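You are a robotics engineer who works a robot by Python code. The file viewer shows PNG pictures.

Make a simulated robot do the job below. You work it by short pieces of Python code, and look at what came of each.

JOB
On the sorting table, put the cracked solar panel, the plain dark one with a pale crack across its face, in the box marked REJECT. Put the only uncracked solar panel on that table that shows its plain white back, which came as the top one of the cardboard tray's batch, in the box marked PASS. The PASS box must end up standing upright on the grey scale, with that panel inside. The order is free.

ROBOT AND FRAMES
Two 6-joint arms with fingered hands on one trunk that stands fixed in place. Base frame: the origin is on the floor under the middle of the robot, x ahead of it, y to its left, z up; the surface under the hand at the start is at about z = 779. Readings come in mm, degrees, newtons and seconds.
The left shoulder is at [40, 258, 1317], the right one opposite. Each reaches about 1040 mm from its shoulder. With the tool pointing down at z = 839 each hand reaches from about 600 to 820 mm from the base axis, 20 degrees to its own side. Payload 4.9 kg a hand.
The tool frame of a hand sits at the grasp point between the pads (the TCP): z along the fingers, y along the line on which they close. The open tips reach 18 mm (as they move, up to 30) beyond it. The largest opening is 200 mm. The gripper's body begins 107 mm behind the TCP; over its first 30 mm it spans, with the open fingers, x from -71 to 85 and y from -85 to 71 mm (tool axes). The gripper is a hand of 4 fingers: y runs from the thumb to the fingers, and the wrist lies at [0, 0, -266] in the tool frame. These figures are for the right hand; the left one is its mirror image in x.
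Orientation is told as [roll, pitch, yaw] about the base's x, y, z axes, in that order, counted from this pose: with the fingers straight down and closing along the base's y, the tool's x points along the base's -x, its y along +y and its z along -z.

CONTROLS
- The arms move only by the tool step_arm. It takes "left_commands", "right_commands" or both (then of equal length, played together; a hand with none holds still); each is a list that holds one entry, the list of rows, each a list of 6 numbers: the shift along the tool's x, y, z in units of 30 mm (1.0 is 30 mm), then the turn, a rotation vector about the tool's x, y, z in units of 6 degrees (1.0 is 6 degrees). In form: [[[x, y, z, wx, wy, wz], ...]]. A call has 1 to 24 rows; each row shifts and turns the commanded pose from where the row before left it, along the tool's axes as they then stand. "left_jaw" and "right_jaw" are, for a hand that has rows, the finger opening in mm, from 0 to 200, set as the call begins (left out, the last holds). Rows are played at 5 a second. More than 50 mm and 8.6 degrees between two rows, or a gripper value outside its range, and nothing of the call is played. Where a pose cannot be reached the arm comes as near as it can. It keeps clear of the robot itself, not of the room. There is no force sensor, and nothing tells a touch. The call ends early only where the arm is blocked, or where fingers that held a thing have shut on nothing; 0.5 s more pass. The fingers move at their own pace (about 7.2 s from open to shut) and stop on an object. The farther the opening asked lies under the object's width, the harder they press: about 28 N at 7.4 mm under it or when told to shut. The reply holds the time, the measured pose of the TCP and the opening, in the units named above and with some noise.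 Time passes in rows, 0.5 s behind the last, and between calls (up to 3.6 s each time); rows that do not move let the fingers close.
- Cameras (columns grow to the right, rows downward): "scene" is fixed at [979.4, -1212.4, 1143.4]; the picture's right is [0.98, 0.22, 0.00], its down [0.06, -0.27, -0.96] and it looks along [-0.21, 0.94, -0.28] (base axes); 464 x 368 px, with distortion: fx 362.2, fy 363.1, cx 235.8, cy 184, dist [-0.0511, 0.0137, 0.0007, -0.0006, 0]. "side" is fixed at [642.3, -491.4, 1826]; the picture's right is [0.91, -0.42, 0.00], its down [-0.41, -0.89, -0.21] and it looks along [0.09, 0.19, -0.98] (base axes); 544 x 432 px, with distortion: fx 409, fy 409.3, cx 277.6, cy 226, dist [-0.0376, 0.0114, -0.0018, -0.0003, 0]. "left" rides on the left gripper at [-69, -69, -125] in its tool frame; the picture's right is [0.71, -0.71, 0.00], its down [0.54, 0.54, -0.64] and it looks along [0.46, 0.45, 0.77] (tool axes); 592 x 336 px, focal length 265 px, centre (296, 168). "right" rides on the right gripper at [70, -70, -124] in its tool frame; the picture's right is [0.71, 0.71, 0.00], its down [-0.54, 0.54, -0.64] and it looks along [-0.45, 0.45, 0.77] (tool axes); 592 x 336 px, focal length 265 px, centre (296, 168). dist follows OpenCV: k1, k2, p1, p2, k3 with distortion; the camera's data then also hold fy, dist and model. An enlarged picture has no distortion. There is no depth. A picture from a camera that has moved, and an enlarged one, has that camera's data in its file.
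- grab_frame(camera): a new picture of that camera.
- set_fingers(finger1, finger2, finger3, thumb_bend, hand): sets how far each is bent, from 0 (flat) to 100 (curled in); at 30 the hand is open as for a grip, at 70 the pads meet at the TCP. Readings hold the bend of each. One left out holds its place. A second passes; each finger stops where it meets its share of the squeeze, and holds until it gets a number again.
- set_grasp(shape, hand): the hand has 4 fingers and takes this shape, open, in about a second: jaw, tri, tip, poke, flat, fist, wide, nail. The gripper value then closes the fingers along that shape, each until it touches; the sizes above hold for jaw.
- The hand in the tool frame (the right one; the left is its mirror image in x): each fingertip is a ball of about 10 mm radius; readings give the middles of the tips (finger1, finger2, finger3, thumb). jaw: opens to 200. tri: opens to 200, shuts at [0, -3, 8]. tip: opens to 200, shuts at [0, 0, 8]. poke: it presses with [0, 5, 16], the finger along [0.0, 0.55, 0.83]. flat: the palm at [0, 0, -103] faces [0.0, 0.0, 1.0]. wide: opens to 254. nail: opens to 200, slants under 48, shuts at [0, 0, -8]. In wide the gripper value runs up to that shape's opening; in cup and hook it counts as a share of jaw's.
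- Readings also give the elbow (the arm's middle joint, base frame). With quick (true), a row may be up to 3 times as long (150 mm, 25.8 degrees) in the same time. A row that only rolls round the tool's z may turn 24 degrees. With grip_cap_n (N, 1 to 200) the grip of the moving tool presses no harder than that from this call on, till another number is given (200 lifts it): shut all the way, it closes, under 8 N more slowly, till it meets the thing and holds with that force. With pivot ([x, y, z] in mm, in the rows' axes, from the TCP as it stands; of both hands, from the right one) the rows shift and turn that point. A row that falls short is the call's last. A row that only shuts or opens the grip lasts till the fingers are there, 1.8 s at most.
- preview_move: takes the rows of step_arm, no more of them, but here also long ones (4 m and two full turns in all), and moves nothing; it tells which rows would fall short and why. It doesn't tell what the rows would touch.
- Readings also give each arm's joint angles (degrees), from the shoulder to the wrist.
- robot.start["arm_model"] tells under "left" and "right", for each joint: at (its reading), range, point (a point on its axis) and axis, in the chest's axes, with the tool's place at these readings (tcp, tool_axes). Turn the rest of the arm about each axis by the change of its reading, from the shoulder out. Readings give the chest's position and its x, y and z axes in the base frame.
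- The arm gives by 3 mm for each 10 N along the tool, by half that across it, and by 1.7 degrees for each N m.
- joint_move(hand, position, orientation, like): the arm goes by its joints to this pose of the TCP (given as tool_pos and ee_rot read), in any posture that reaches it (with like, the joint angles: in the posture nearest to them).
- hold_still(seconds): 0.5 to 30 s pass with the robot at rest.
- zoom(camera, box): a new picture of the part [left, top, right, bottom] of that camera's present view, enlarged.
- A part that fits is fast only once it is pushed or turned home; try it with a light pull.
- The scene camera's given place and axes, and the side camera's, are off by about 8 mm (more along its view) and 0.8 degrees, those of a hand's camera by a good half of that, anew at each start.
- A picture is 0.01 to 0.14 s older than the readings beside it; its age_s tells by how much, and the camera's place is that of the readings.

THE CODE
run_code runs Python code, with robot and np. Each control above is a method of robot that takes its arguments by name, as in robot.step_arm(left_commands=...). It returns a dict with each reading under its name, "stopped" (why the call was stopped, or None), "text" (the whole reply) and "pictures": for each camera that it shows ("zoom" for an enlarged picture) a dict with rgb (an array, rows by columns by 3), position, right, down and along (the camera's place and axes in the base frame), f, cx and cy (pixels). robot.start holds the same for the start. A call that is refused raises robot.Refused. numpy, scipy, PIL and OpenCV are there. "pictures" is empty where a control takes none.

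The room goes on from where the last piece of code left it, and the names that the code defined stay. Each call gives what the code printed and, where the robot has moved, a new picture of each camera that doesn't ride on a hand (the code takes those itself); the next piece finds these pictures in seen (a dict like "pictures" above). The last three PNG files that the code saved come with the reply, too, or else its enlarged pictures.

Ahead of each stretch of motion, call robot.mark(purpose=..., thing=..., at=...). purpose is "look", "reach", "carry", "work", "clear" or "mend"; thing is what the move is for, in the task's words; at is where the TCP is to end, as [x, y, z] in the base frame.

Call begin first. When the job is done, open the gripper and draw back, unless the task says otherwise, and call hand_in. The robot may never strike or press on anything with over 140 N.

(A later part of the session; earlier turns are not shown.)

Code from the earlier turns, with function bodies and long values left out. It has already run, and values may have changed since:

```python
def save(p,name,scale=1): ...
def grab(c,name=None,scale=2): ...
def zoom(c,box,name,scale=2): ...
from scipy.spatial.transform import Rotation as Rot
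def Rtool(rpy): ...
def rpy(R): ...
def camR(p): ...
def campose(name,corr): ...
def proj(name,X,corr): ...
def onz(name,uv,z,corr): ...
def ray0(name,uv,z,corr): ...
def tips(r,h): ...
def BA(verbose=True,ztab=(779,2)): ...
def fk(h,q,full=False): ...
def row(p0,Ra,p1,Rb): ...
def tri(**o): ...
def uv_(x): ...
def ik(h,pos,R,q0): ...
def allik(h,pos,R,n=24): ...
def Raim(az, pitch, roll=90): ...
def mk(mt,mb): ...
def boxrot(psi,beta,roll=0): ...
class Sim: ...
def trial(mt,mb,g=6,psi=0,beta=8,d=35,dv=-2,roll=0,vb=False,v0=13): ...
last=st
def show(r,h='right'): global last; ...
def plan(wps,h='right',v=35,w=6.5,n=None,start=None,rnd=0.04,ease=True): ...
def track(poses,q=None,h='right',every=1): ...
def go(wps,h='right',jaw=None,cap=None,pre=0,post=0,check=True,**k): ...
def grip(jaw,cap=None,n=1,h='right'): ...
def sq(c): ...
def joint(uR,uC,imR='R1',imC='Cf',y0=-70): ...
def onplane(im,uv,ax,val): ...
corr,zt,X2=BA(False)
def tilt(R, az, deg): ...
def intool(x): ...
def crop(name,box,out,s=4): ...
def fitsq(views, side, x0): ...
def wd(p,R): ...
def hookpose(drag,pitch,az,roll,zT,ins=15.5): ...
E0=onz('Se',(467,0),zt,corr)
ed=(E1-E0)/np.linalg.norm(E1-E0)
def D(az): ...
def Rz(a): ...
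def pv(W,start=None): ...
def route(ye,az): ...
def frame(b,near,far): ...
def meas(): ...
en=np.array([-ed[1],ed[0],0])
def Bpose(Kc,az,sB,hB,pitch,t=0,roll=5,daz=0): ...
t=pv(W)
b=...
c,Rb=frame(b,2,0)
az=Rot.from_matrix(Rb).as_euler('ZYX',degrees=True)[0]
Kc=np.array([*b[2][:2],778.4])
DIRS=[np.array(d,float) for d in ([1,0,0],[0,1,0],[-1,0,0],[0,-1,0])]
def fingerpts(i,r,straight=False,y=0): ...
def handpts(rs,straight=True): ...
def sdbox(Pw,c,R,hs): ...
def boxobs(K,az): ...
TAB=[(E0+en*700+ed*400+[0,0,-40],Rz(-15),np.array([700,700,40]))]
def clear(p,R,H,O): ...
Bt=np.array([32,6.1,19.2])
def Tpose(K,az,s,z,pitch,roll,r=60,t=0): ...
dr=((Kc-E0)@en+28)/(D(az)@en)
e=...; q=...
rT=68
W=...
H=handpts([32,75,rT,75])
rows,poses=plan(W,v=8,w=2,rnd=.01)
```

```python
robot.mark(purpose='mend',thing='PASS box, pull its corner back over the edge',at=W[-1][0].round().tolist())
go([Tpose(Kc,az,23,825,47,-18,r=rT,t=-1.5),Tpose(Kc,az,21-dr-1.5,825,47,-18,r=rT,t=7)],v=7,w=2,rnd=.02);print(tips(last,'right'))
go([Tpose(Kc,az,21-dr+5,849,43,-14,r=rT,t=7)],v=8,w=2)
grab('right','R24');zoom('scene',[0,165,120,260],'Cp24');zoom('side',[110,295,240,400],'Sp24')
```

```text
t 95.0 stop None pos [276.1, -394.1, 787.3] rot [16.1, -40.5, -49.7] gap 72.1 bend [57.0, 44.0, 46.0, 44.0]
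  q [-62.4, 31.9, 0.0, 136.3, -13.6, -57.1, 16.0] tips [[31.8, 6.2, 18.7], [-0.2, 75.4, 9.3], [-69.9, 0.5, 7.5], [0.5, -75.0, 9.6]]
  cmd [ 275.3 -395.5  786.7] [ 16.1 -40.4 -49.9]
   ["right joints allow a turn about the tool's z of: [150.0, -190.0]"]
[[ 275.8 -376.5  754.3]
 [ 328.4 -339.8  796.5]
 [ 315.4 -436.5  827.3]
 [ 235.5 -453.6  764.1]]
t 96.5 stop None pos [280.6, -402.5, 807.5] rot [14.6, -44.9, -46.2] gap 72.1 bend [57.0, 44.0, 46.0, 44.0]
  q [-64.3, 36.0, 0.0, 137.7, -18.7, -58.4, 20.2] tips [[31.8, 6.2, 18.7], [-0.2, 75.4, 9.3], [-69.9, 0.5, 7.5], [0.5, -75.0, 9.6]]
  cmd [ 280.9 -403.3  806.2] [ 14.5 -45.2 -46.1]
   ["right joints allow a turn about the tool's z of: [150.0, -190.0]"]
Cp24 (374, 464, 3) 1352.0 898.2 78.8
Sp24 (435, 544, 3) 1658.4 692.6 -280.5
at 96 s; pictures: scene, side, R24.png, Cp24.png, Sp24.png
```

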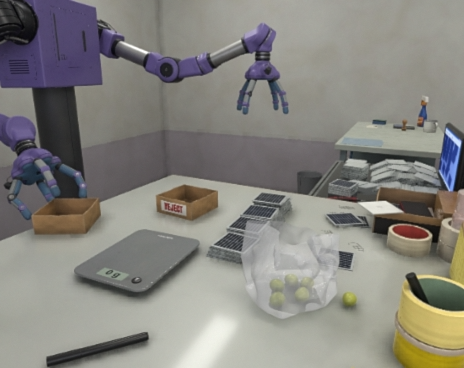

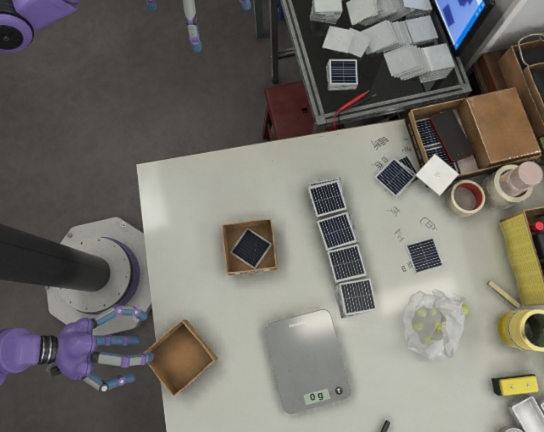

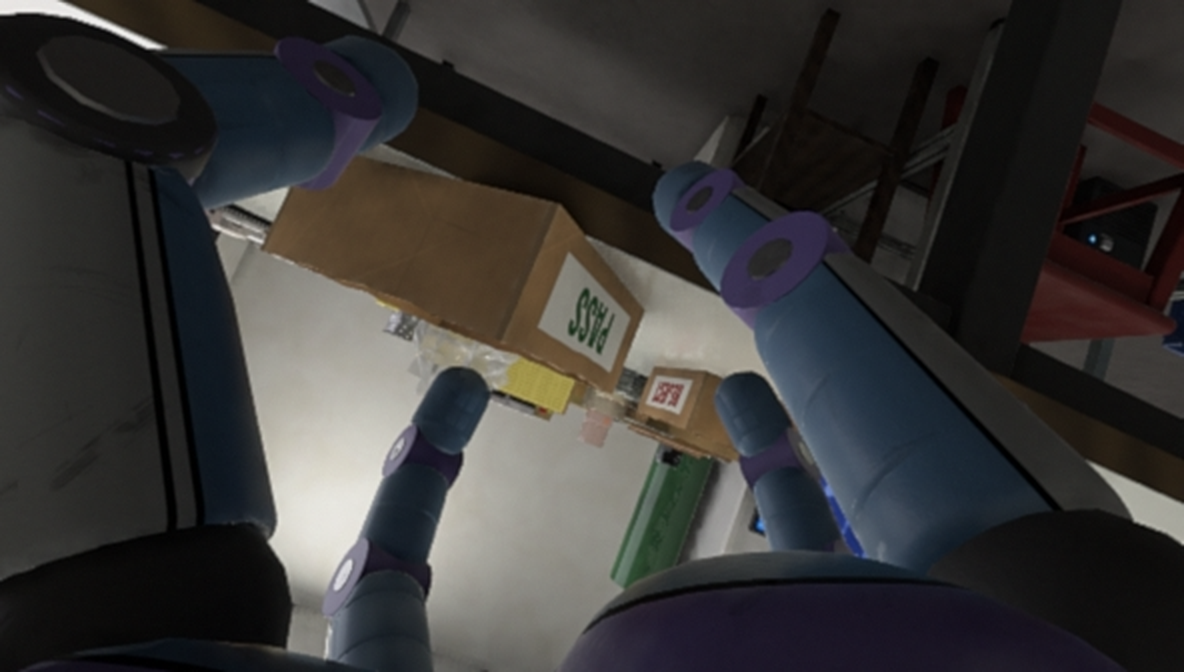

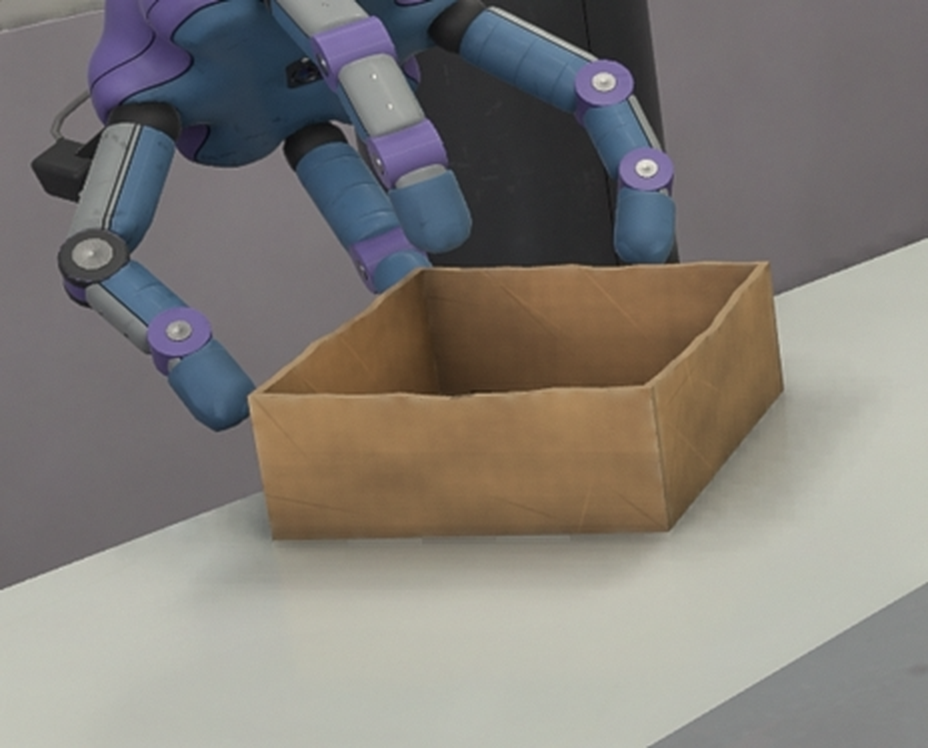

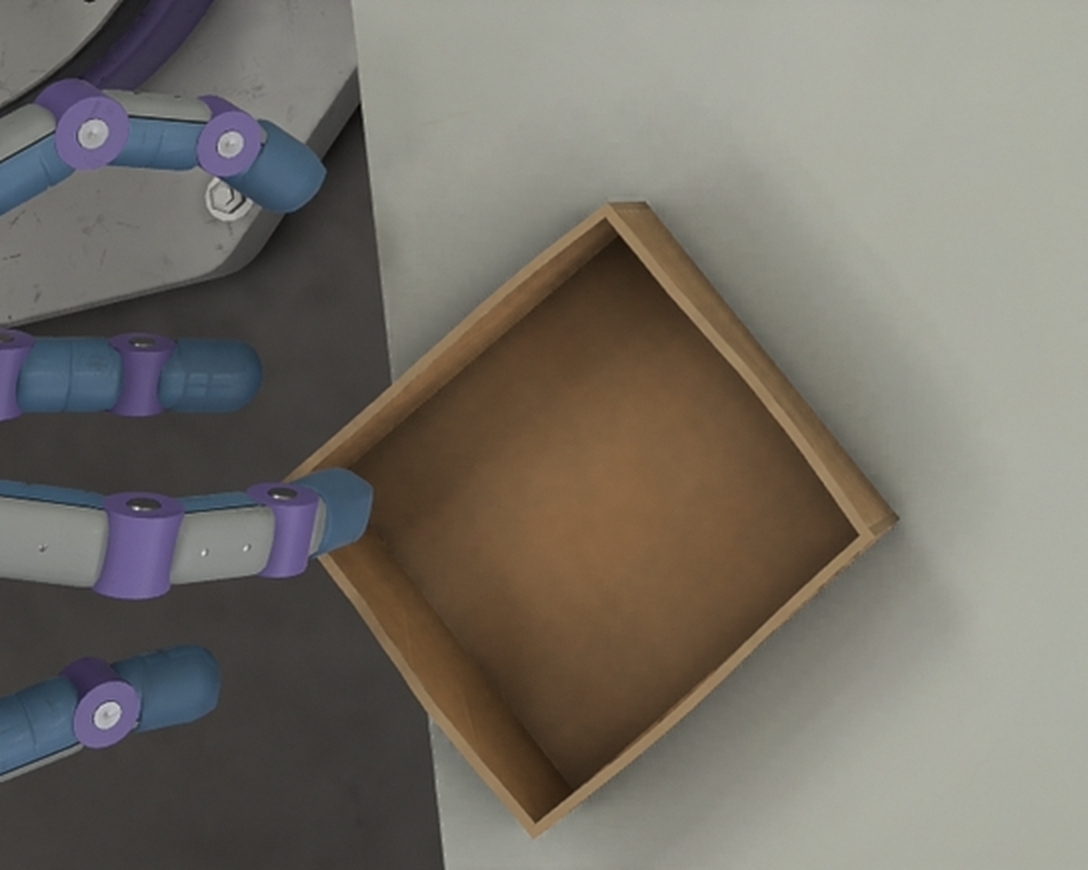

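```python
b,e=fitsq({'R24':[None,(613,394),(501,342),(262,248)],'Cp24':[(651,386),(768,262),(420,267),(248,395)],'Sp24':[(873,536),(609,203),None,(534,839)]},125,[375,-470,828]);print(b,e,sq(b))
c,Rb=frame(b,2,0);az=Rot.from_matrix(Rb).as_euler('ZYX',degrees=True)[0];Kc=np.array([*b[2][:2],778.4]);print(Kc,az,'overhang',(E0-Kc)@en)
W=[Bpose(Kc,az,-14,-13,24,t=8,roll=0,daz=1),Bpose(Kc,az,7.5,-14,15,daz=2)]
rows,poses=plan(W,v=8,w=2,rnd=.03);q=np.array(last['right_joint angles']);m=99
for i,(p,R) in enumerate(poses):
    q,e=ik('right',p,R,q);c1,c2=clear(p,R,H,TAB),clear(p,R,H,boxobs(Kc,az));m=min([m,*c1.values(),*c2.values()])
    if i%2==0 or i==len(poses)-1: print(i,p,q.round(),round(e,1),c1,c2)
if m>1:
    robot.mark(purpose='reach',thing='PASS box, by its corner',at=W[-1][0].round().tolist())
    go(W[:1]+[Bpose(Kc,az,-10,-15,15,daz=2)],v=8,w=2,rnd=.03);print(tips(last,'right'))
    go(W[1:],v=6,w=2);T=tips(last,'right');print(T,[((x-Kc)@Rz(az)) for x in T])
    grab('right','R25');zoom('right',[230,50,400,220],'Rz25');zoom('side',[110,310,200,382],'Sp25')
```

```text
[[ 453.9 -515.   828.6]
 [ 419.2 -394.9  828.4]
 [ 299.2 -429.6  828.7]
 [ 333.9 -549.7  828.9]] 15.56122332415432 (array([ 376.6, -472.3,  828.6]), np.float64(16.11778288318188))
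[ 299.2 -429.6  778.4] -28.882248902704973 overhang 23.45860581394893
0 [ 281.  -403.8  806.1] [-64.  35.   0. 137. -21. -57.  19.] 0.0 {} {'f3': 14.3}
2 [ 281.4 -406.2  805.5] [-64.  30.   0. 136. -27. -54.  16.] 0.0 {} {}
4 [ 281.9 -408.8  804.9] [-64.  26.   0. 134. -35. -50.  15.] 0.0 {} {}
6 [ 282.4 -411.5  804.3] [-64.  22.   0. 132. -43. -46.  15.] 0.0 {} {}
8 [ 283.  -414.1  803.6] [-64.  20.   0. 130. -51. -43.  17.] 0.0 {} {}
10 [ 283.5 -416.8  803. ] [-63.  18.   0. 128. -60. -41.  21.] 0.0 {} {'f1': 13.4}
12 [ 284.7 -419.8  802.4] [-63.  16.   0. 125. -69. -40.  26.] 0.0 {} {'f1': 9.3}
14 [ 288.6 -424.3  801.7] [-61.  16.   0. 123. -77. -41.  31.] 0.0 {'f2': 11.3} {'f1': 4.6}
16 [ 292.8 -428.9  801. ] [-60.  16.   0. 120. -85. -41.  36.] 0.0 {'f1': 10.0, 'f2': 6.9} {'f1': 3.0}
18 [ 295.2 -431.5  800.7] [-59.  16.   0. 118. -89. -42.  39.] 0.0 {'f1': 6.0, 'f2': 4.5} {'f1': 2.9}
t 100.5 stop None pos [280.2, -422.9, 800.9] rot [-17.9, -74.4, -8.5] gap 72.1 bend [57.0, 44.0, 46.0, 44.0]
  q [-61.1, 12.9, 0.0, 118.4, -94.0, -41.8, 42.6] tips [[31.8, 6.2, 18.7], [-0.2, 75.4, 9.3], [-69.9, 0.5, 7.5], [0.5, -75.0, 9.6]]
  cmd [ 279.9 -423.1  799.7] [-18.  -74.2  -8.2]
   ["right joints allow a turn about the tool's z of: [130.0, -210.0]"]
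[[ 290.5 -424.3  765. ]
 [ 320.9 -359.3  792.5]
 [ 305.5 -428.5  866.3]
 [ 255.8 -494.4  804.2]]
t 101.9 stop None pos [295.5, -429.4, 799.3] rot [-17.6, -74.4, -8.8] gap 72.1 bend [57.0, 44.0, 46.0, 44.0]
  q [-59.1, 15.2, 0.0, 118.2, -89.3, -42.1, 39.7] tips [[31.8, 6.2, 18.7], [-0.2, 75.4, 9.3], [-69.9, 0.5, 7.5], [0.5, -75.0, 9.6]]
  cmd [ 295.2 -431.5  800.7] [-18.  -74.2  -8.2]
   ["right joints allow a turn about the tool's z of: [130.0, -210.0]"]
[[ 305.8 -430.7  763.4]
 [ 336.3 -365.8  791. ]
 [ 320.8 -435.1  864.7]
 [ 271.1 -500.9  802.5]] [array([  6.4,   2.2, -15. ]), array([ 1.7, 73.7, 12.6]), array([21.6,  5.6, 86.3]), array([  9.9, -76. ,  24.1])]
Rz25 (336, 592, 3) 523.8 258.4 233.2
Sp25 (435, 544, 3) 2413.9 1002.2 -497.5
at 102 s; pictures: scene, side, R25.png, Rz25.png, Sp25.png
```

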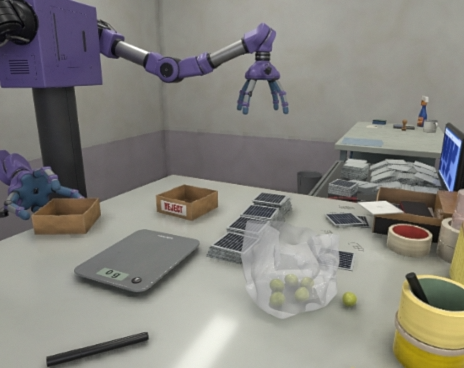

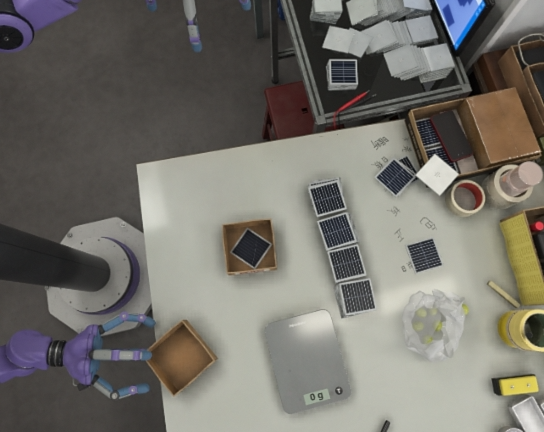

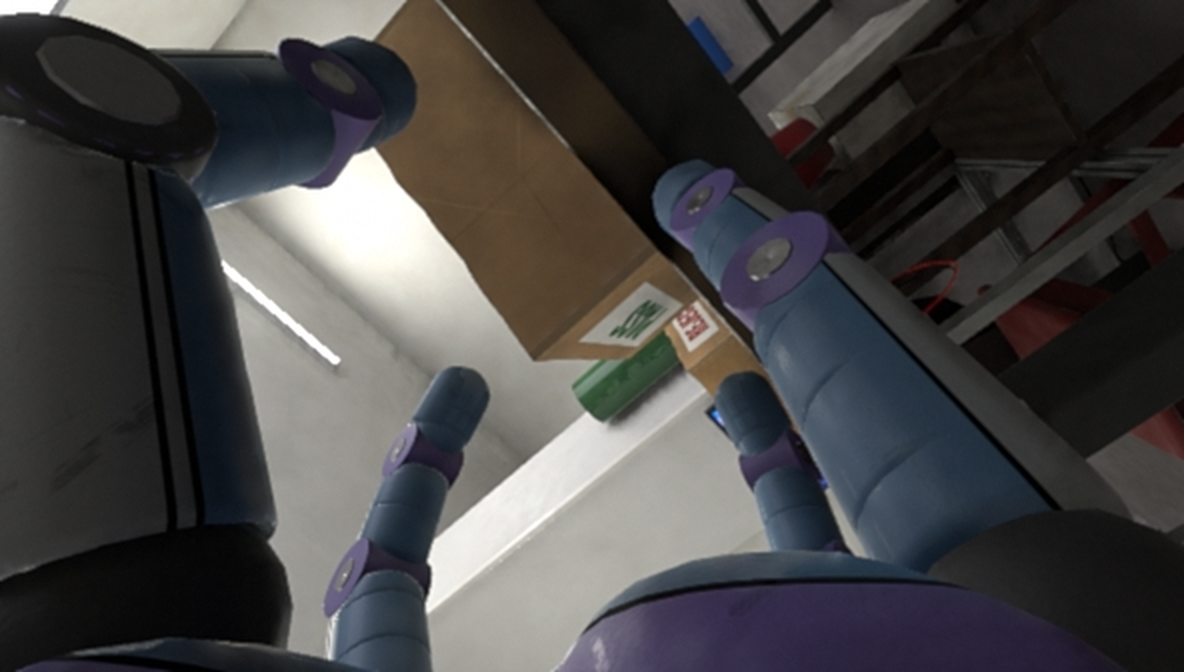

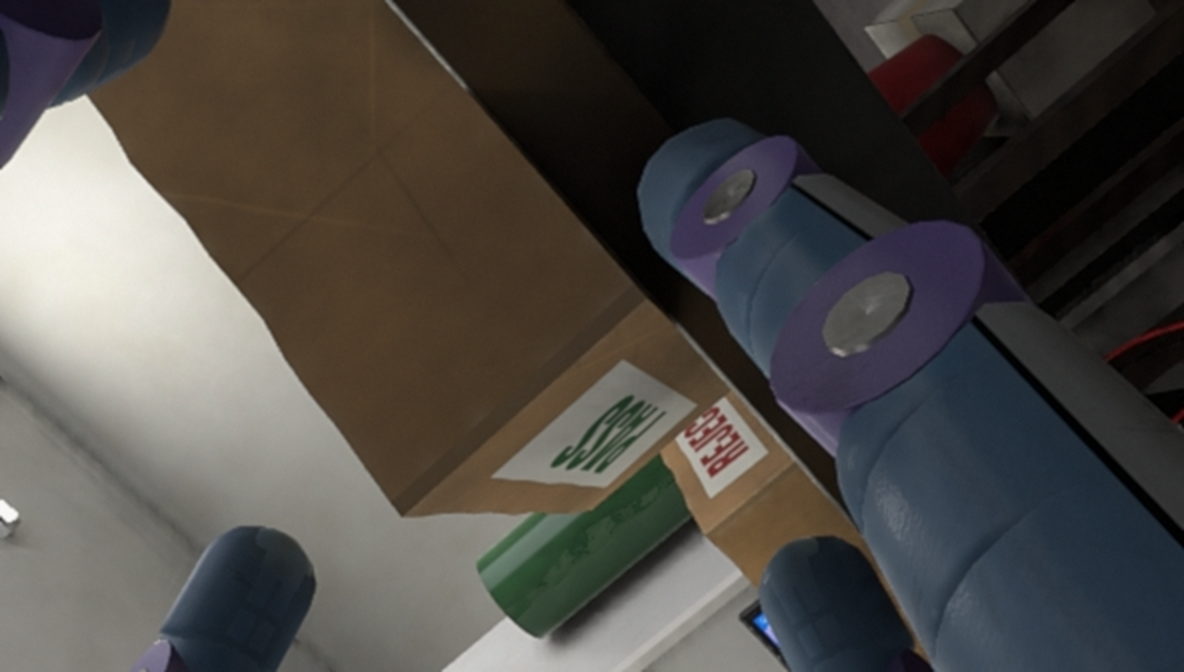

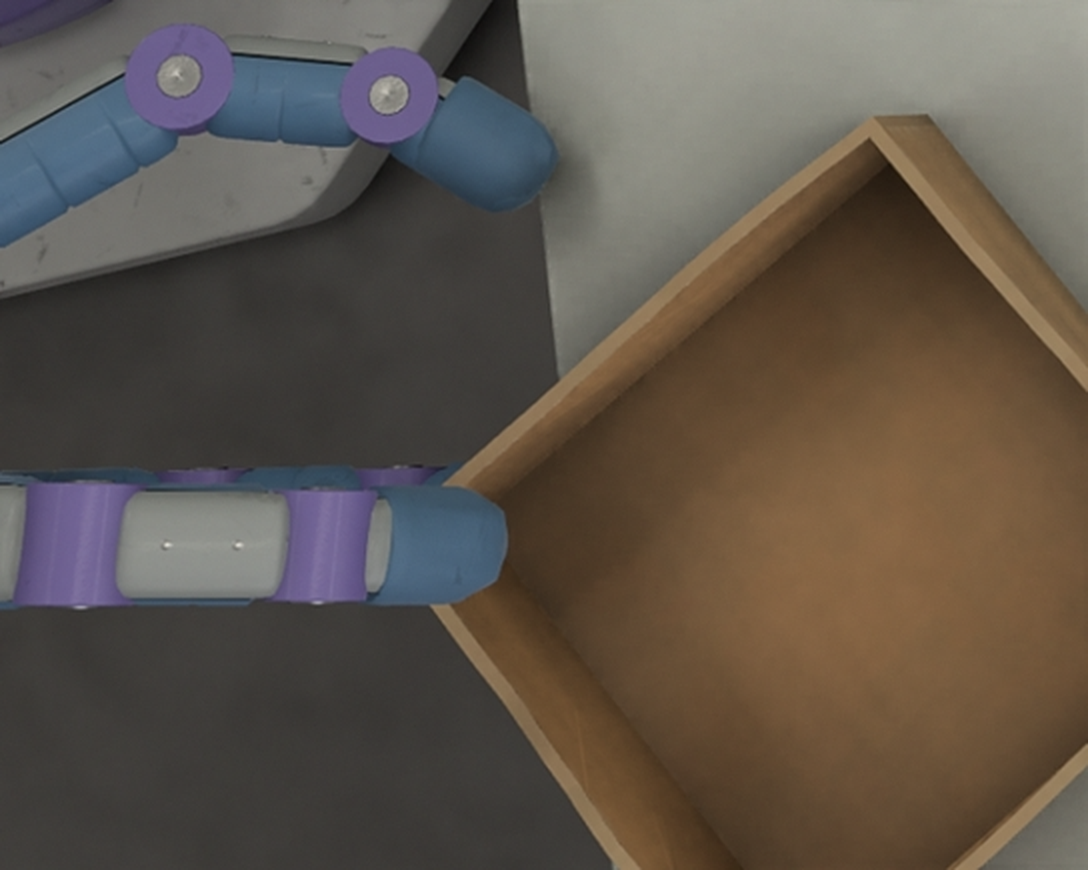

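```python
print('Sp25 tips',[proj('Sp25',x,corr) for x in T],'corner top',proj('Sp25',Kc+[0,0,50],corr),'bot',proj('Sp25',Kc,corr),'left corner',proj('Sp25',b[1],corr))
print('Rz25 tips',[proj('Rz25',x,corr) for x in T],'corner top',proj('Rz25',Kc+[0,0,50],corr),'bot',proj('Rz25',Kc,corr))
def isect(a,b,c,d):
    a,b,c,d=map(lambda x:np.array(x,float),(a,b,c,d));t=np.linalg.solve(np.array([b-a,c-d]).T,c-a);return a+t[0]*(b-a)
k=isect((873,116),(447,485),(612,860),(432,606));print(k)
K2,e=tri(Sp25=k,Rz25=(402,518));print(K2,e,(K2-Kc)@Rz(az))
pm,Rm=meas();print((pm+Rm@[-36,.5,8]-K2)@Rz(az),(T[0]-K2)@Rz(az))
```

```text
Sp25 tips [array([516.1, 500.5]), array([499.2, 156.9]), array([434.2, 533.6]), array([421.1, 922.3])] corner top [382.4 537.9] bot [462.4 515.5] left corner [873.9 116.3]
Rz25 tips [array([719.4, 214.4]), array([822.6, 590.5]), array([268.3, 585.5]), array([105.1, -16. ])] corner top [402.8 507.9] bot [647.5 289.7]
[384.6 539.1]
[ 299.8 -429.1  829.8] 4.3 [ 0.4  0.8 51.4]
[13.2  1.7  2.1] [  6.1   1.4 -66.4]
at 102 s; pictures: none, as the robot has not moved
```

```python
Kc=Kc+np.array([.3,.4,0])
go([Bpose(Kc,az,8.5,-9.0,14.5,daz=2,t=-.8,roll=4.5)],n=2);T=tips(last,'right');print([((x-Kc)@Rz(az)) for x in T])
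d=(T[0]-Kc)@Rz(az)
if abs(d[1])<1.8:
    show(robot.set_fingers(finger3=66,hand='right'));show(robot.hold_still(seconds=1))
    T=tips(last,'right');print([((x-Kc)@Rz(az)) for x in T])
    zoom('right',[230,50,400,220],'Rz26');zoom('side',[110,295,240,400],'Sp26');zoom('scene',[0,165,120,260],'Cp26')
```

```text
t 102.6 stop None pos [296.0, -431.0, 804.7] rot [-16.8, -74.8, -9.6] gap 72.1 bend [57.0, 44.0, 46.0, 44.0]
  q [-59.5, 15.6, 0.0, 118.7, -88.9, -42.5, 40.1] tips [[31.8, 6.2, 18.7], [-0.2, 75.4, 9.3], [-69.9, 0.5, 7.5], [0.5, -75.0, 9.6]]
  cmd [ 295.6 -432.4  805.6] [-16.9 -74.8  -9.4]
   ["right joints allow a turn about the tool's z of: [130.0, -210.0]"]
[array([ 7.7,  0.8, -9.6]), array([ 2.9, 72.1, 18.4]), array([22.4,  3.5, 91.8]), array([ 11. , -77.7,  29.1])]
t 103.9 stop None pos [296.2, -431.1, 804.7] rot [-16.9, -74.9, -9.4] gap 72.1 bend [57.0, 44.0, 50.0, 44.0]
  q [-59.5, 15.6, 0.0, 118.7, -89.1, -42.6, 40.2] tips [[31.8, 6.2, 18.7], [-0.2, 75.4, 9.3], [-57.4, 0.2, 13.1], [0.5, -75.0, 9.6]]
  cmd [ 295.6 -432.4  805.6] [-16.9 -74.8  -9.4]
t 104.9 stop None pos [296.2, -431.1, 804.7] rot [-16.8, -74.9, -9.4] gap 72.1 bend [57.0, 44.0, 57.0, 44.0]
  q [-59.5, 15.6, 0.0, 118.7, -89.1, -42.5, 40.2] tips [[31.8, 6.2, 18.7], [-0.2, 75.4, 9.3], [-39.6, -0.5, 12.4], [0.5, -75.0, 9.6]]
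  cmd [ 295.6 -432.4  805.6] [-16.9 -74.8  -9.4]
[array([ 8. ,  0.8, -9.5]), array([ 2.9, 72.2, 18.5]), array([19.8,  0.1, 61.5]), array([ 11.5, -77.6,  29.1])]
Rz26 (336, 592, 3) 523.8 258.4 233.2
Sp26 (435, 544, 3) 1658.4 692.6 -280.5
Cp26 (374, 464, 3) 1352.0 898.2 78.8
at 105 s; pictures: scene, side, Rz26.png, Sp26.png, Cp26.png
```

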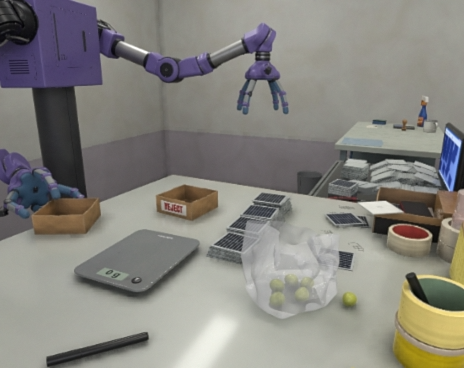

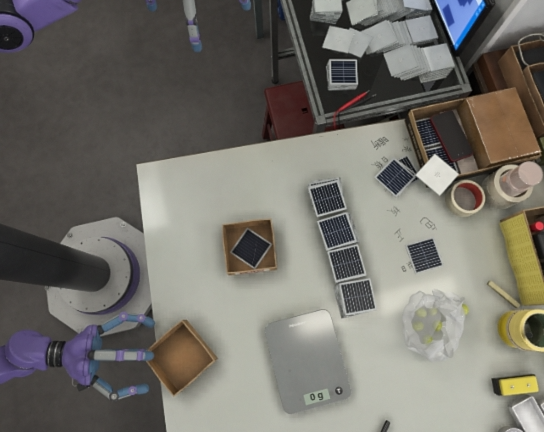

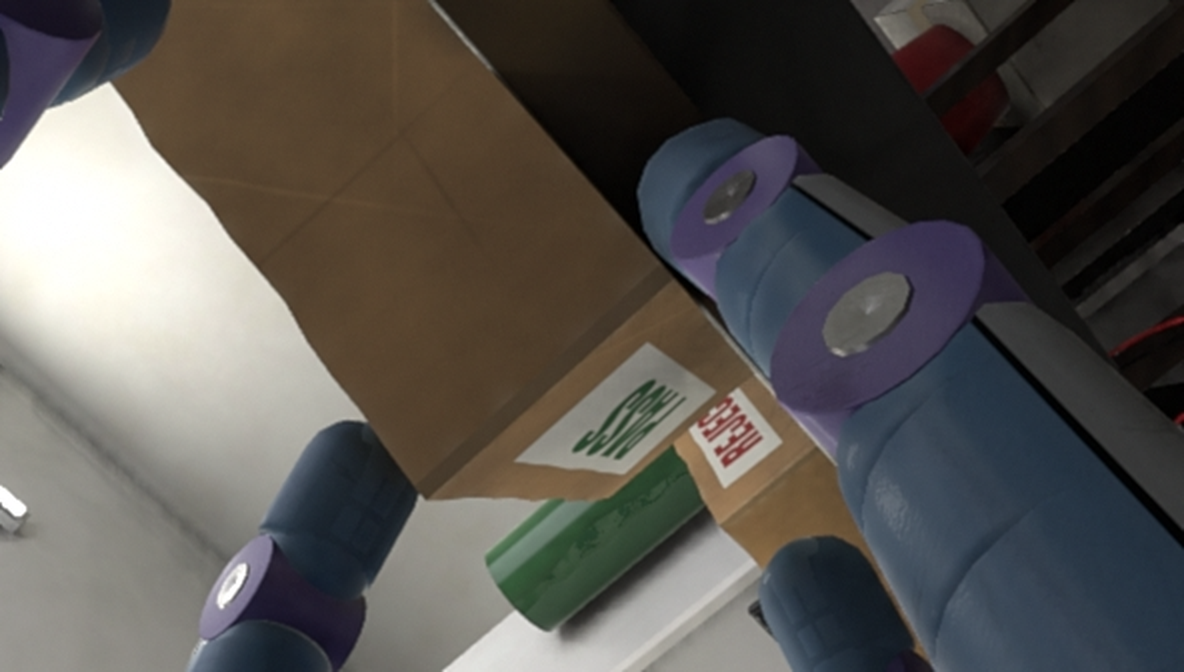

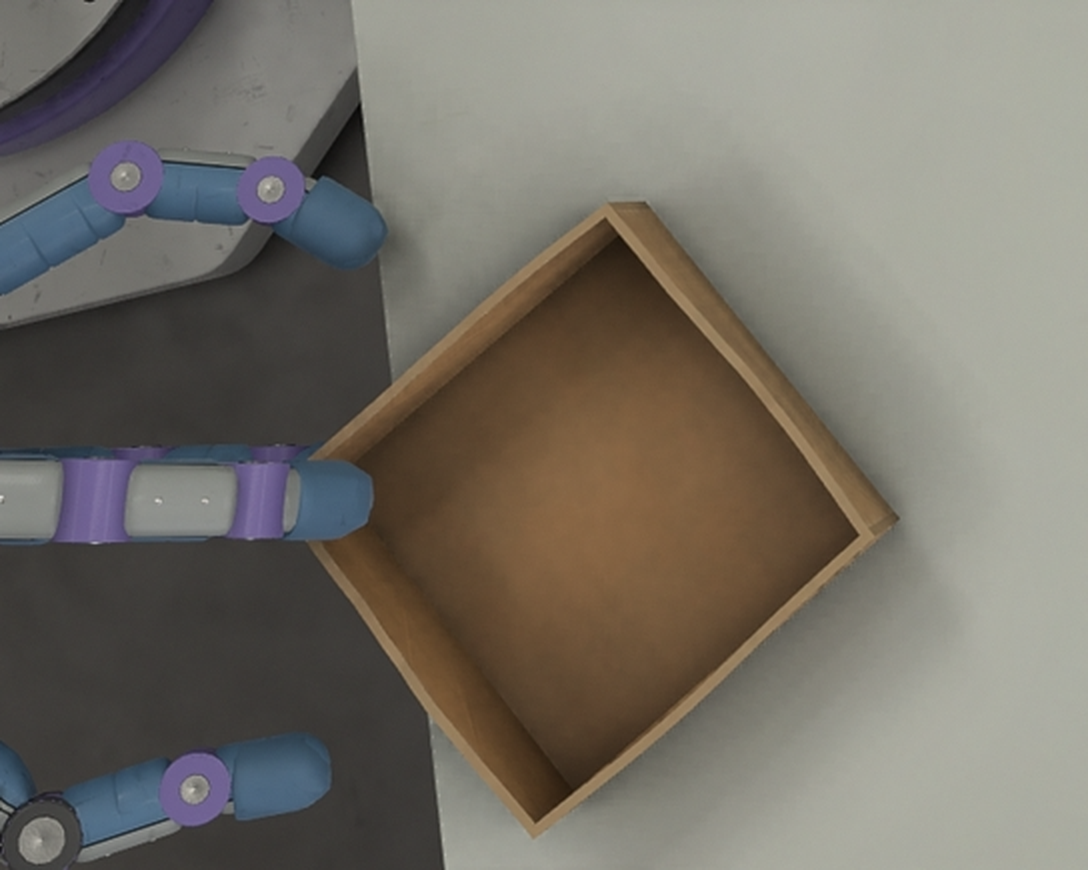

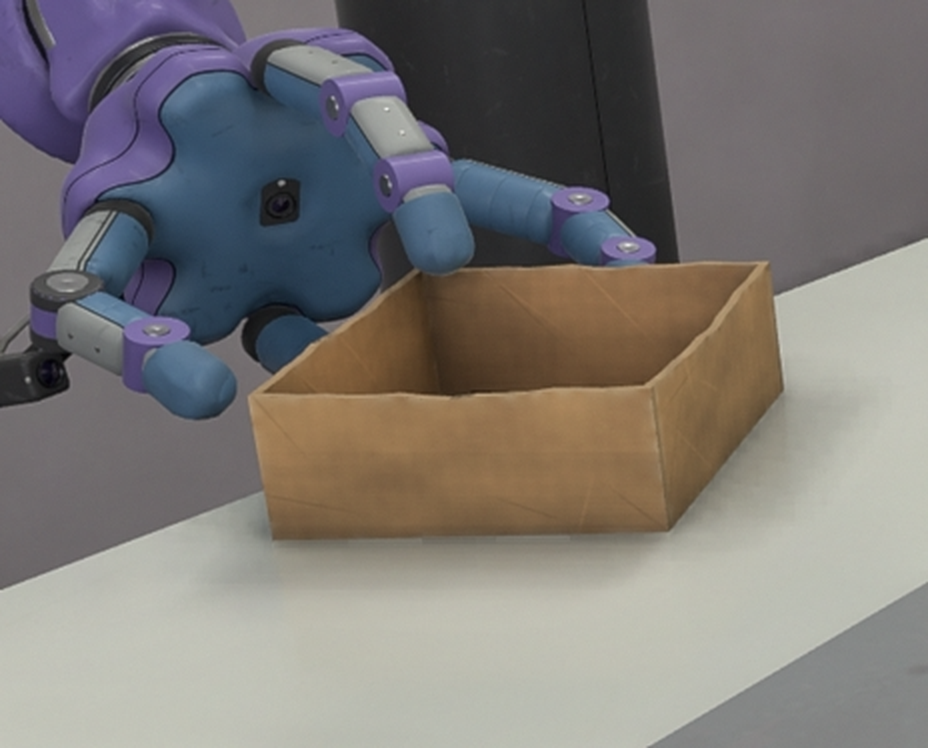

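```python
show(robot.hold_still(seconds=1))
T=tips(last,'right');print([((x-Kc)@Rz(az)) for x in T])
zoom('right',[230,50,400,220],'Rz26');zoom('side',[110,295,240,400],'Sp26');zoom('scene',[0,165,120,260],'Cp26')
```

```text
t 105.9 stop None pos [296.3, -431.1, 804.8] rot [-16.9, -74.9, -9.4] gap 72.1 bend [57.0, 44.0, 66.0, 44.0]
  q [-59.5, 15.6, 0.0, 118.7, -89.0, -42.6, 40.2] tips [[31.8, 6.2, 18.7], [-0.2, 75.4, 9.3], [-19.9, 0.1, 8.4], [0.5, -75.0, 9.6]]
  cmd [ 295.6 -432.4  805.6] [-16.9 -74.8  -9.4]
[array([ 8.1,  0.8, -9.4]), array([ 3.1, 72.2, 18.6]), array([11.2, -1.1, 43.5]), array([ 11.4, -77.6,  29.2])]
Rz26 (336, 592, 3) 523.8 258.4 233.2
Sp26 (435, 544, 3) 1658.4 692.6 -280.5
Cp26 (374, 464, 3) 1352.0 898.2 78.8
at 106 s; pictures: scene, side, Rz26.png, Sp26.png, Cp26.png
```

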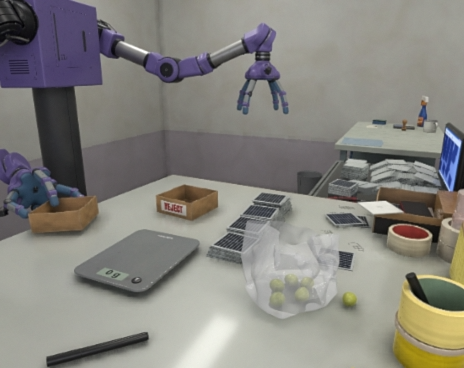

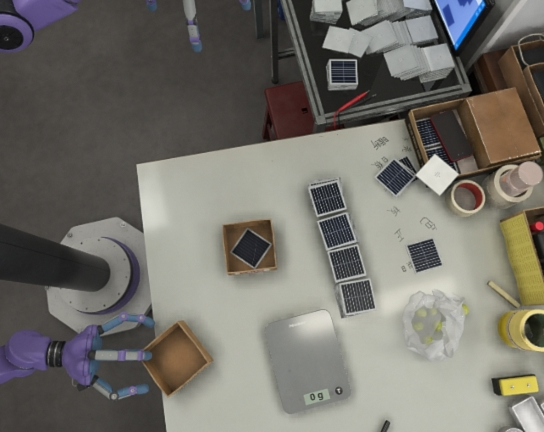

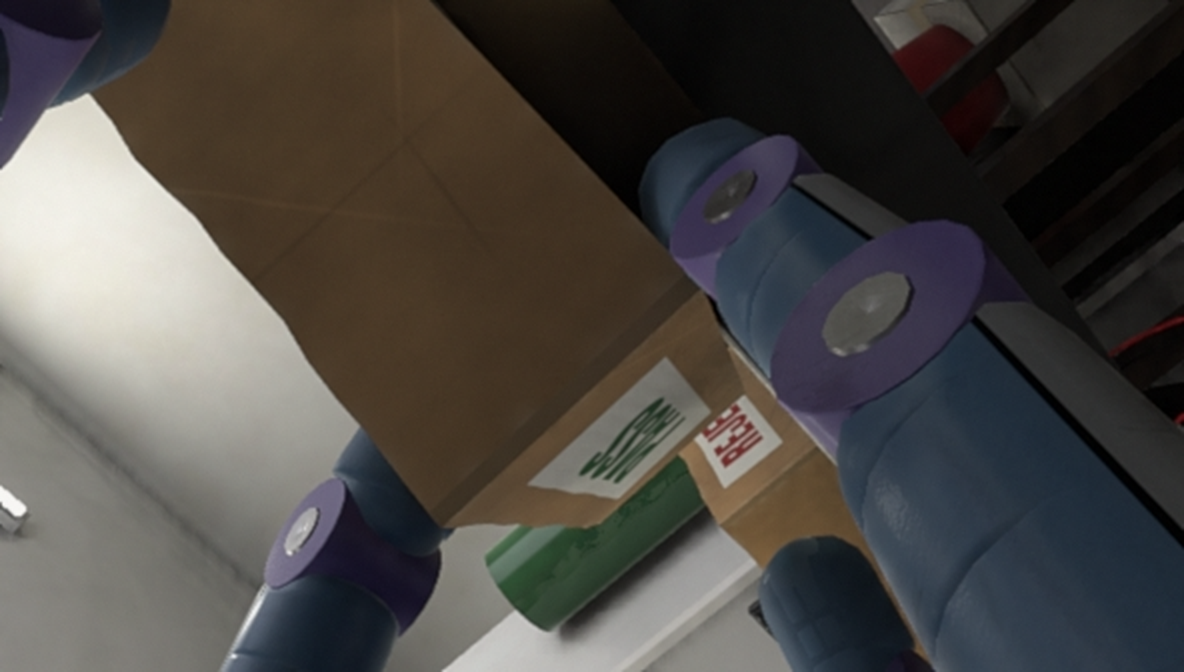

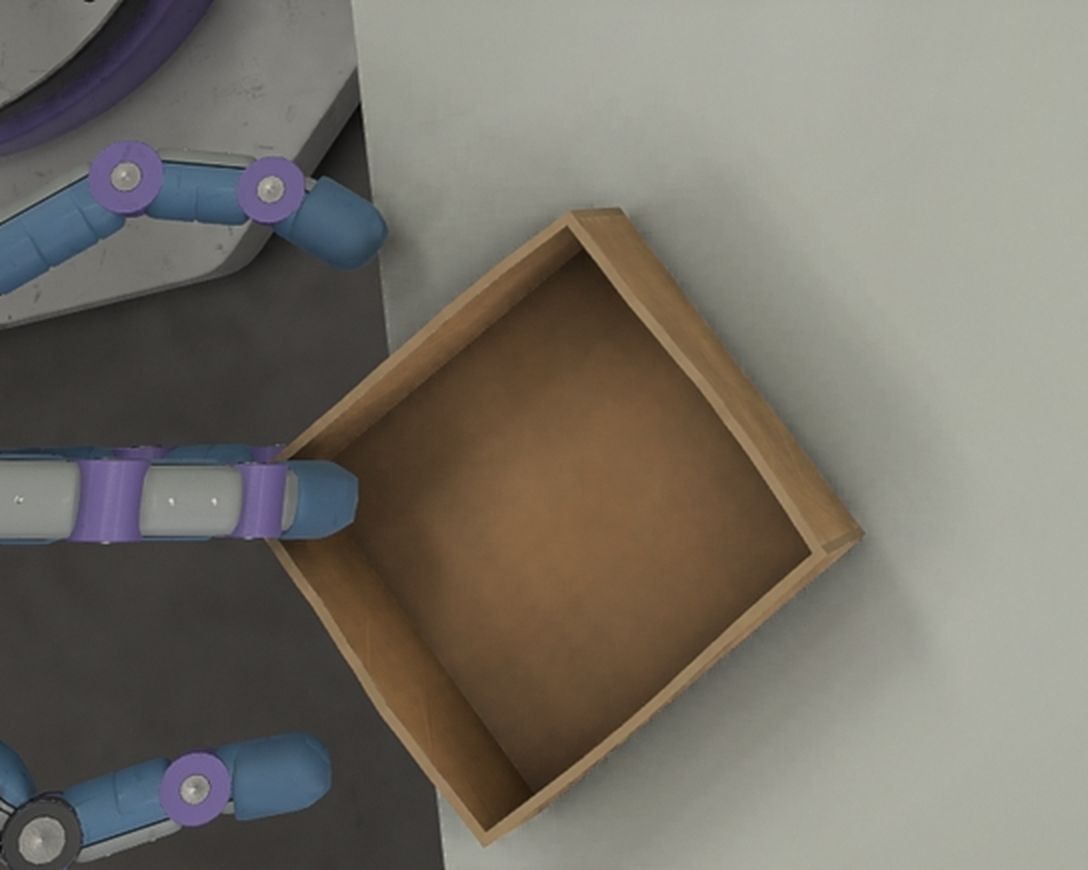

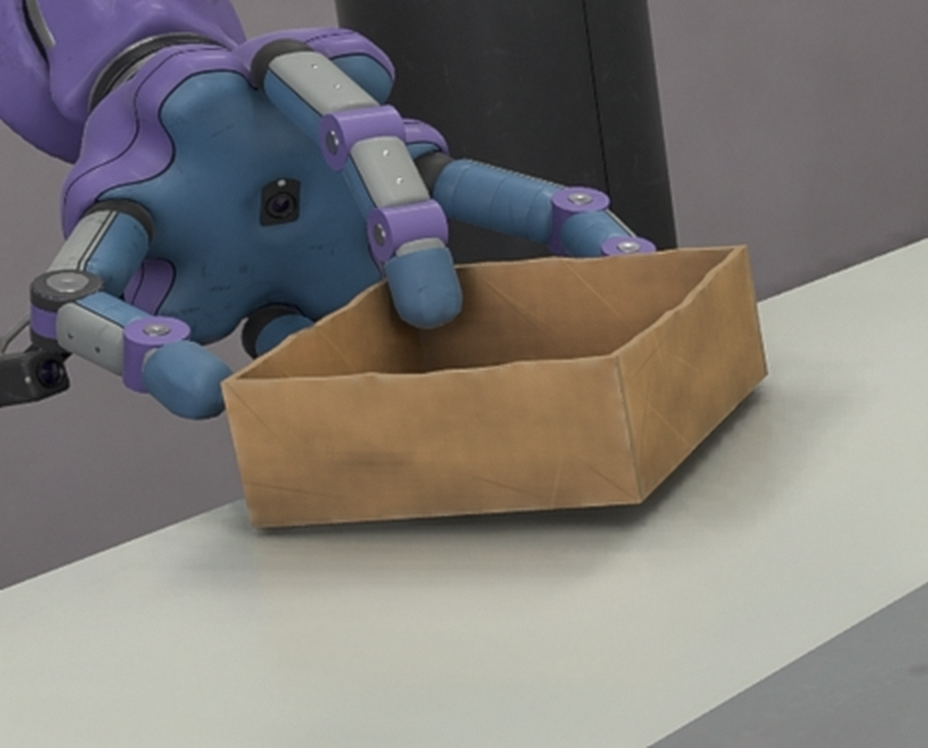

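```python
b,e=fitsq({'Rz26':[None,None,(443,528),(91,95)],'Cp26':[(617,355),(747,245),None,(222,381)],'Sp26':[(824,555),(569,210),None,(485,847)]},125,[365,-470,833]);print(b,e);c,Rb=frame(b,2,0);print(Rot.from_matrix(Rb).as_euler('ZYX',degrees=True),[(x-b[2])@Rb for x in T])
robot.mark(purpose='mend',thing='PASS box, grip its corner anew',at=[288,-428,806])
show(robot.set_fingers(finger3=55.5,hand='right'));show(robot.hold_still(seconds=.5))
zoom('right',[230,50,400,220],'Rz27');zoom('side',[110,295,240,400],'Sp27');zoom('scene',[0,165,120,260],'Cp27')
```

```text
[[ 446.6 -506.5  839.4]
 [ 414.1 -386.   832.7]
 [ 293.5 -418.7  829.1]
 [ 326.  -539.2  835.8]] 8995.974431681016
[-29.8  -3.3  -1. ] [array([ 15. ,  -4.1, -61.1]), array([ 10.4,  66.7, -31.6]), array([21.1, -6.9, -8.5]), array([ 21.8, -83.1, -24.2])]
t 107.5 stop None pos [296.2, -431.1, 804.7] rot [-16.9, -74.9, -9.4] gap 72.1 bend [57.0, 44.0, 62.0, 44.0]
  q [-59.5, 15.6, 0.0, 118.7, -89.1, -42.6, 40.2] tips [[31.8, 6.2, 18.7], [-0.2, 75.4, 9.3], [-30.3, 0.4, 8.4], [0.5, -75.0, 9.6]]
  cmd [ 295.6 -432.4  805.6] [-16.9 -74.8  -9.4]
t 108.0 stop None pos [296.2, -431.1, 804.7] rot [-16.9, -74.9, -9.4] gap 72.1 bend [57.0, 44.0, 59.0, 44.0]
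  q [-59.5, 15.6, 0.0, 118.7, -89.1, -42.6, 40.2] tips [[31.8, 6.2, 18.7], [-0.2, 75.4, 9.3], [-37.2, -0.3, 7.0], [0.5, -75.0, 9.6]]
  cmd [ 295.6 -432.4  805.6] [-16.9 -74.8  -9.4]
Rz27 (336, 592, 3) 523.8 258.4 233.2
Sp27 (435, 544, 3) 1658.4 692.6 -280.5
Cp27 (374, 464, 3) 1352.0 898.2 78.8
at 108 s; pictures: scene, side, Rz27.png, Sp27.png, Cp27.png
```

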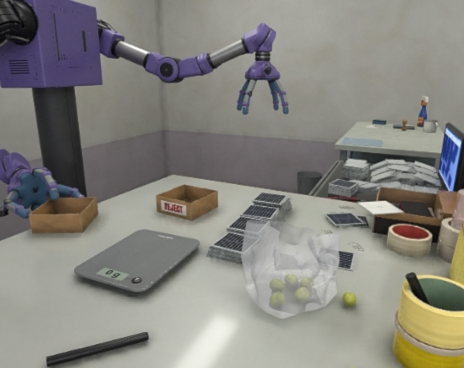

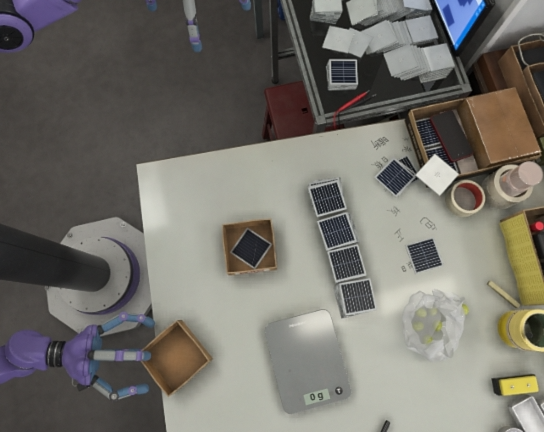

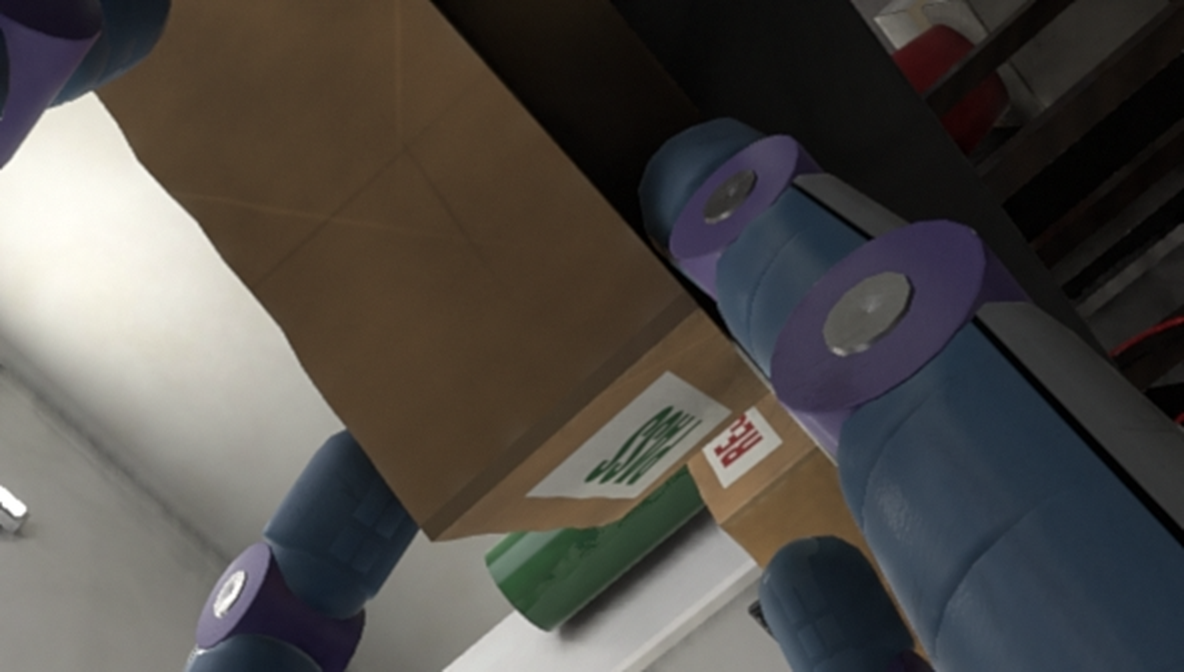

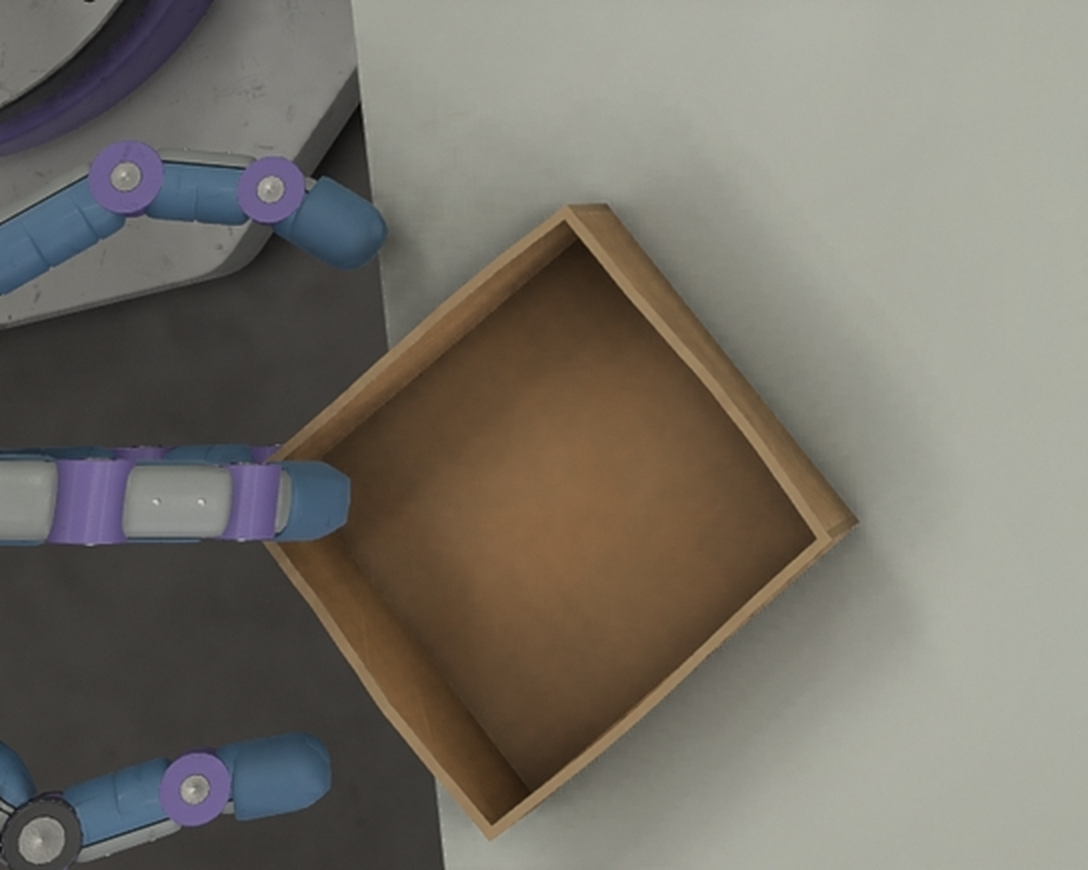

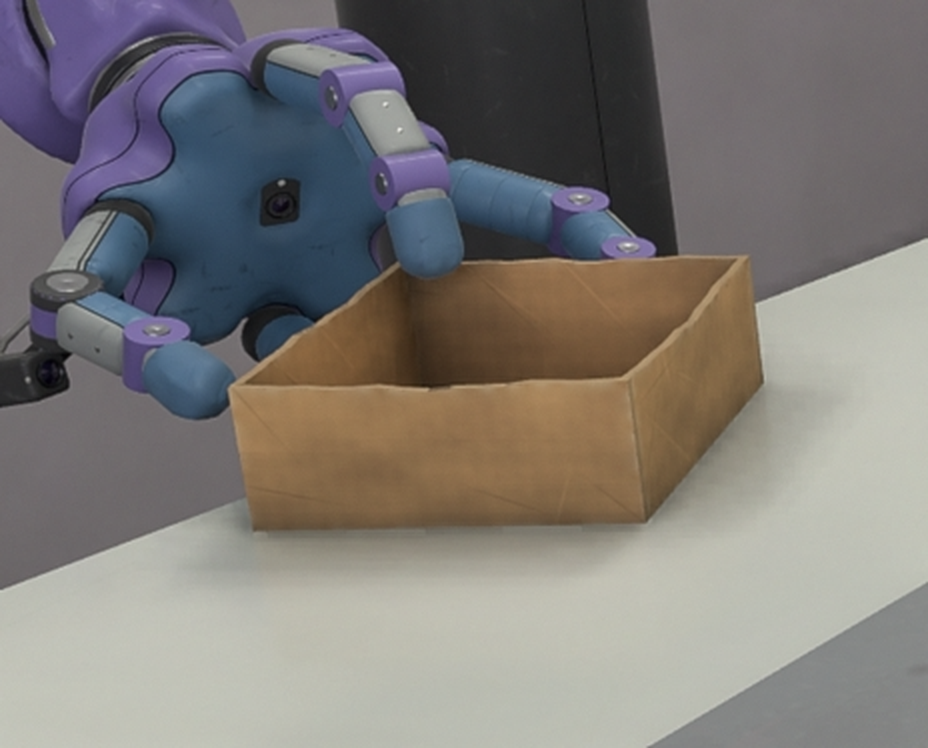

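```python
b,e=fitsq({'Rz26':[None,None,(443,528),None],'Cp26':[(617,355),(747,245),None,(222,381)],'Sp26':[(824,555),(569,210),None,(485,847)]},125,[365,-470,833]);c,Rb=frame(b,2,0);print(e,Rot.from_matrix(Rb).as_euler('ZYX',degrees=True),[(x-b[2])@Rb for x in T])
b,e=fitsq({'Rz27':[None,None,(432,541),None],'Cp27':[(631,376),(748,255),None,(228,387)],'Sp27':[(833,540),(567,205),None,(491,841)]},125,[365,-470,828]);print(b,e)
c,Rb=frame(b,2,0);az=Rot.from_matrix(Rb).as_euler('ZYX',degrees=True)[0];Kc=np.array([*b[2][:2],778.4]);print(Kc,az,'overhang',(E0-Kc)@en)
show(robot.hold_still(seconds=.6))
tg=Bpose(Kc,az,9.5,-7.5,9,daz=2,t=-.3,roll=5.3)
robot.mark(purpose='mend',thing='PASS box, grip its corner anew',at=tg[0].round().tolist())
go([Bpose(Kc,az,9.5,-11,9,daz=2,t=-.3,roll=5.3),tg],v=4,w=1.5,rnd=.02);T=tips(last,'right');print([((x-Kc)@Rz(az)) for x in T])
pm,Rm=meas();print((pm+Rm@[-34,0,8.5]-Kc)@Rz(az))
zoom('right',[230,50,400,220],'Rz28');zoom('side',[110,295,240,400],'Sp28');zoom('scene',[0,165,120,260],'Cp28')
```

```text
22.685506185280502 [-30.3  -3.2   1.1] [array([ 16.9,   1. , -59.4]), array([ 11.7,  72.7, -32.4]), array([23. ,  0.1, -6.7]), array([ 24.3, -76.6, -19.7])]
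[[ 442.3 -510.2  828.5]
 [ 408.4 -389.9  829.4]
 [ 288.1 -423.8  829.8]
 [ 322.  -544.1  828.8]] 41.21674936569163
[ 288.1 -423.8  778.4] -29.246528638372737 overhang 35.652250588642126
t 108.6 stop None pos [296.2, -431.1, 804.7] rot [-16.9, -74.9, -9.4] gap 72.1 bend [57.0, 44.0, 55.0, 44.0]
  q [-59.5, 15.6, 0.0, 118.7, -89.1, -42.6, 40.2] tips [[31.8, 6.2, 18.7], [-0.2, 75.4, 9.3], [-47.2, -0.5, 7.9], [0.5, -75.0, 9.6]]
  cmd [ 295.6 -432.4  805.6] [-16.9 -74.8  -9.4]
t 110.1 stop None pos [282.0, -422.9, 805.8] rot [-28.7, -79.6, 2.1] gap 72.2 bend [57.0, 44.0, 55.0, 44.0]
  q [-59.3, 11.4, 0.0, 114.7, -103.7, -46.0, 52.5] tips [[31.8, 6.2, 18.7], [-0.2, 75.4, 9.3], [-47.2, -0.5, 7.9], [0.5, -75.0, 9.6]]
  cmd [ 282.4 -425.2  805.9] [-30.3 -79.6   3.4]
   ["right joints allow a turn about the tool's z of: [120.0, -220.0]"]
[array([ 7.5,  1.8, -7.4]), array([-0.5, 73.2, 19.6]), array([ 9.3,  2.1, 72.6]), array([  7.6, -76.4,  31.9])]
[ 7.9  1.4 59.5]
Rz28 (336, 592, 3) 523.8 258.4 233.2
Sp28 (435, 544, 3) 1658.4 692.6 -280.5
Cp28 (374, 464, 3) 1352.0 898.2 78.8
at 110 s; pictures: scene, side, Rz28.png, Sp28.png, Cp28.png
```

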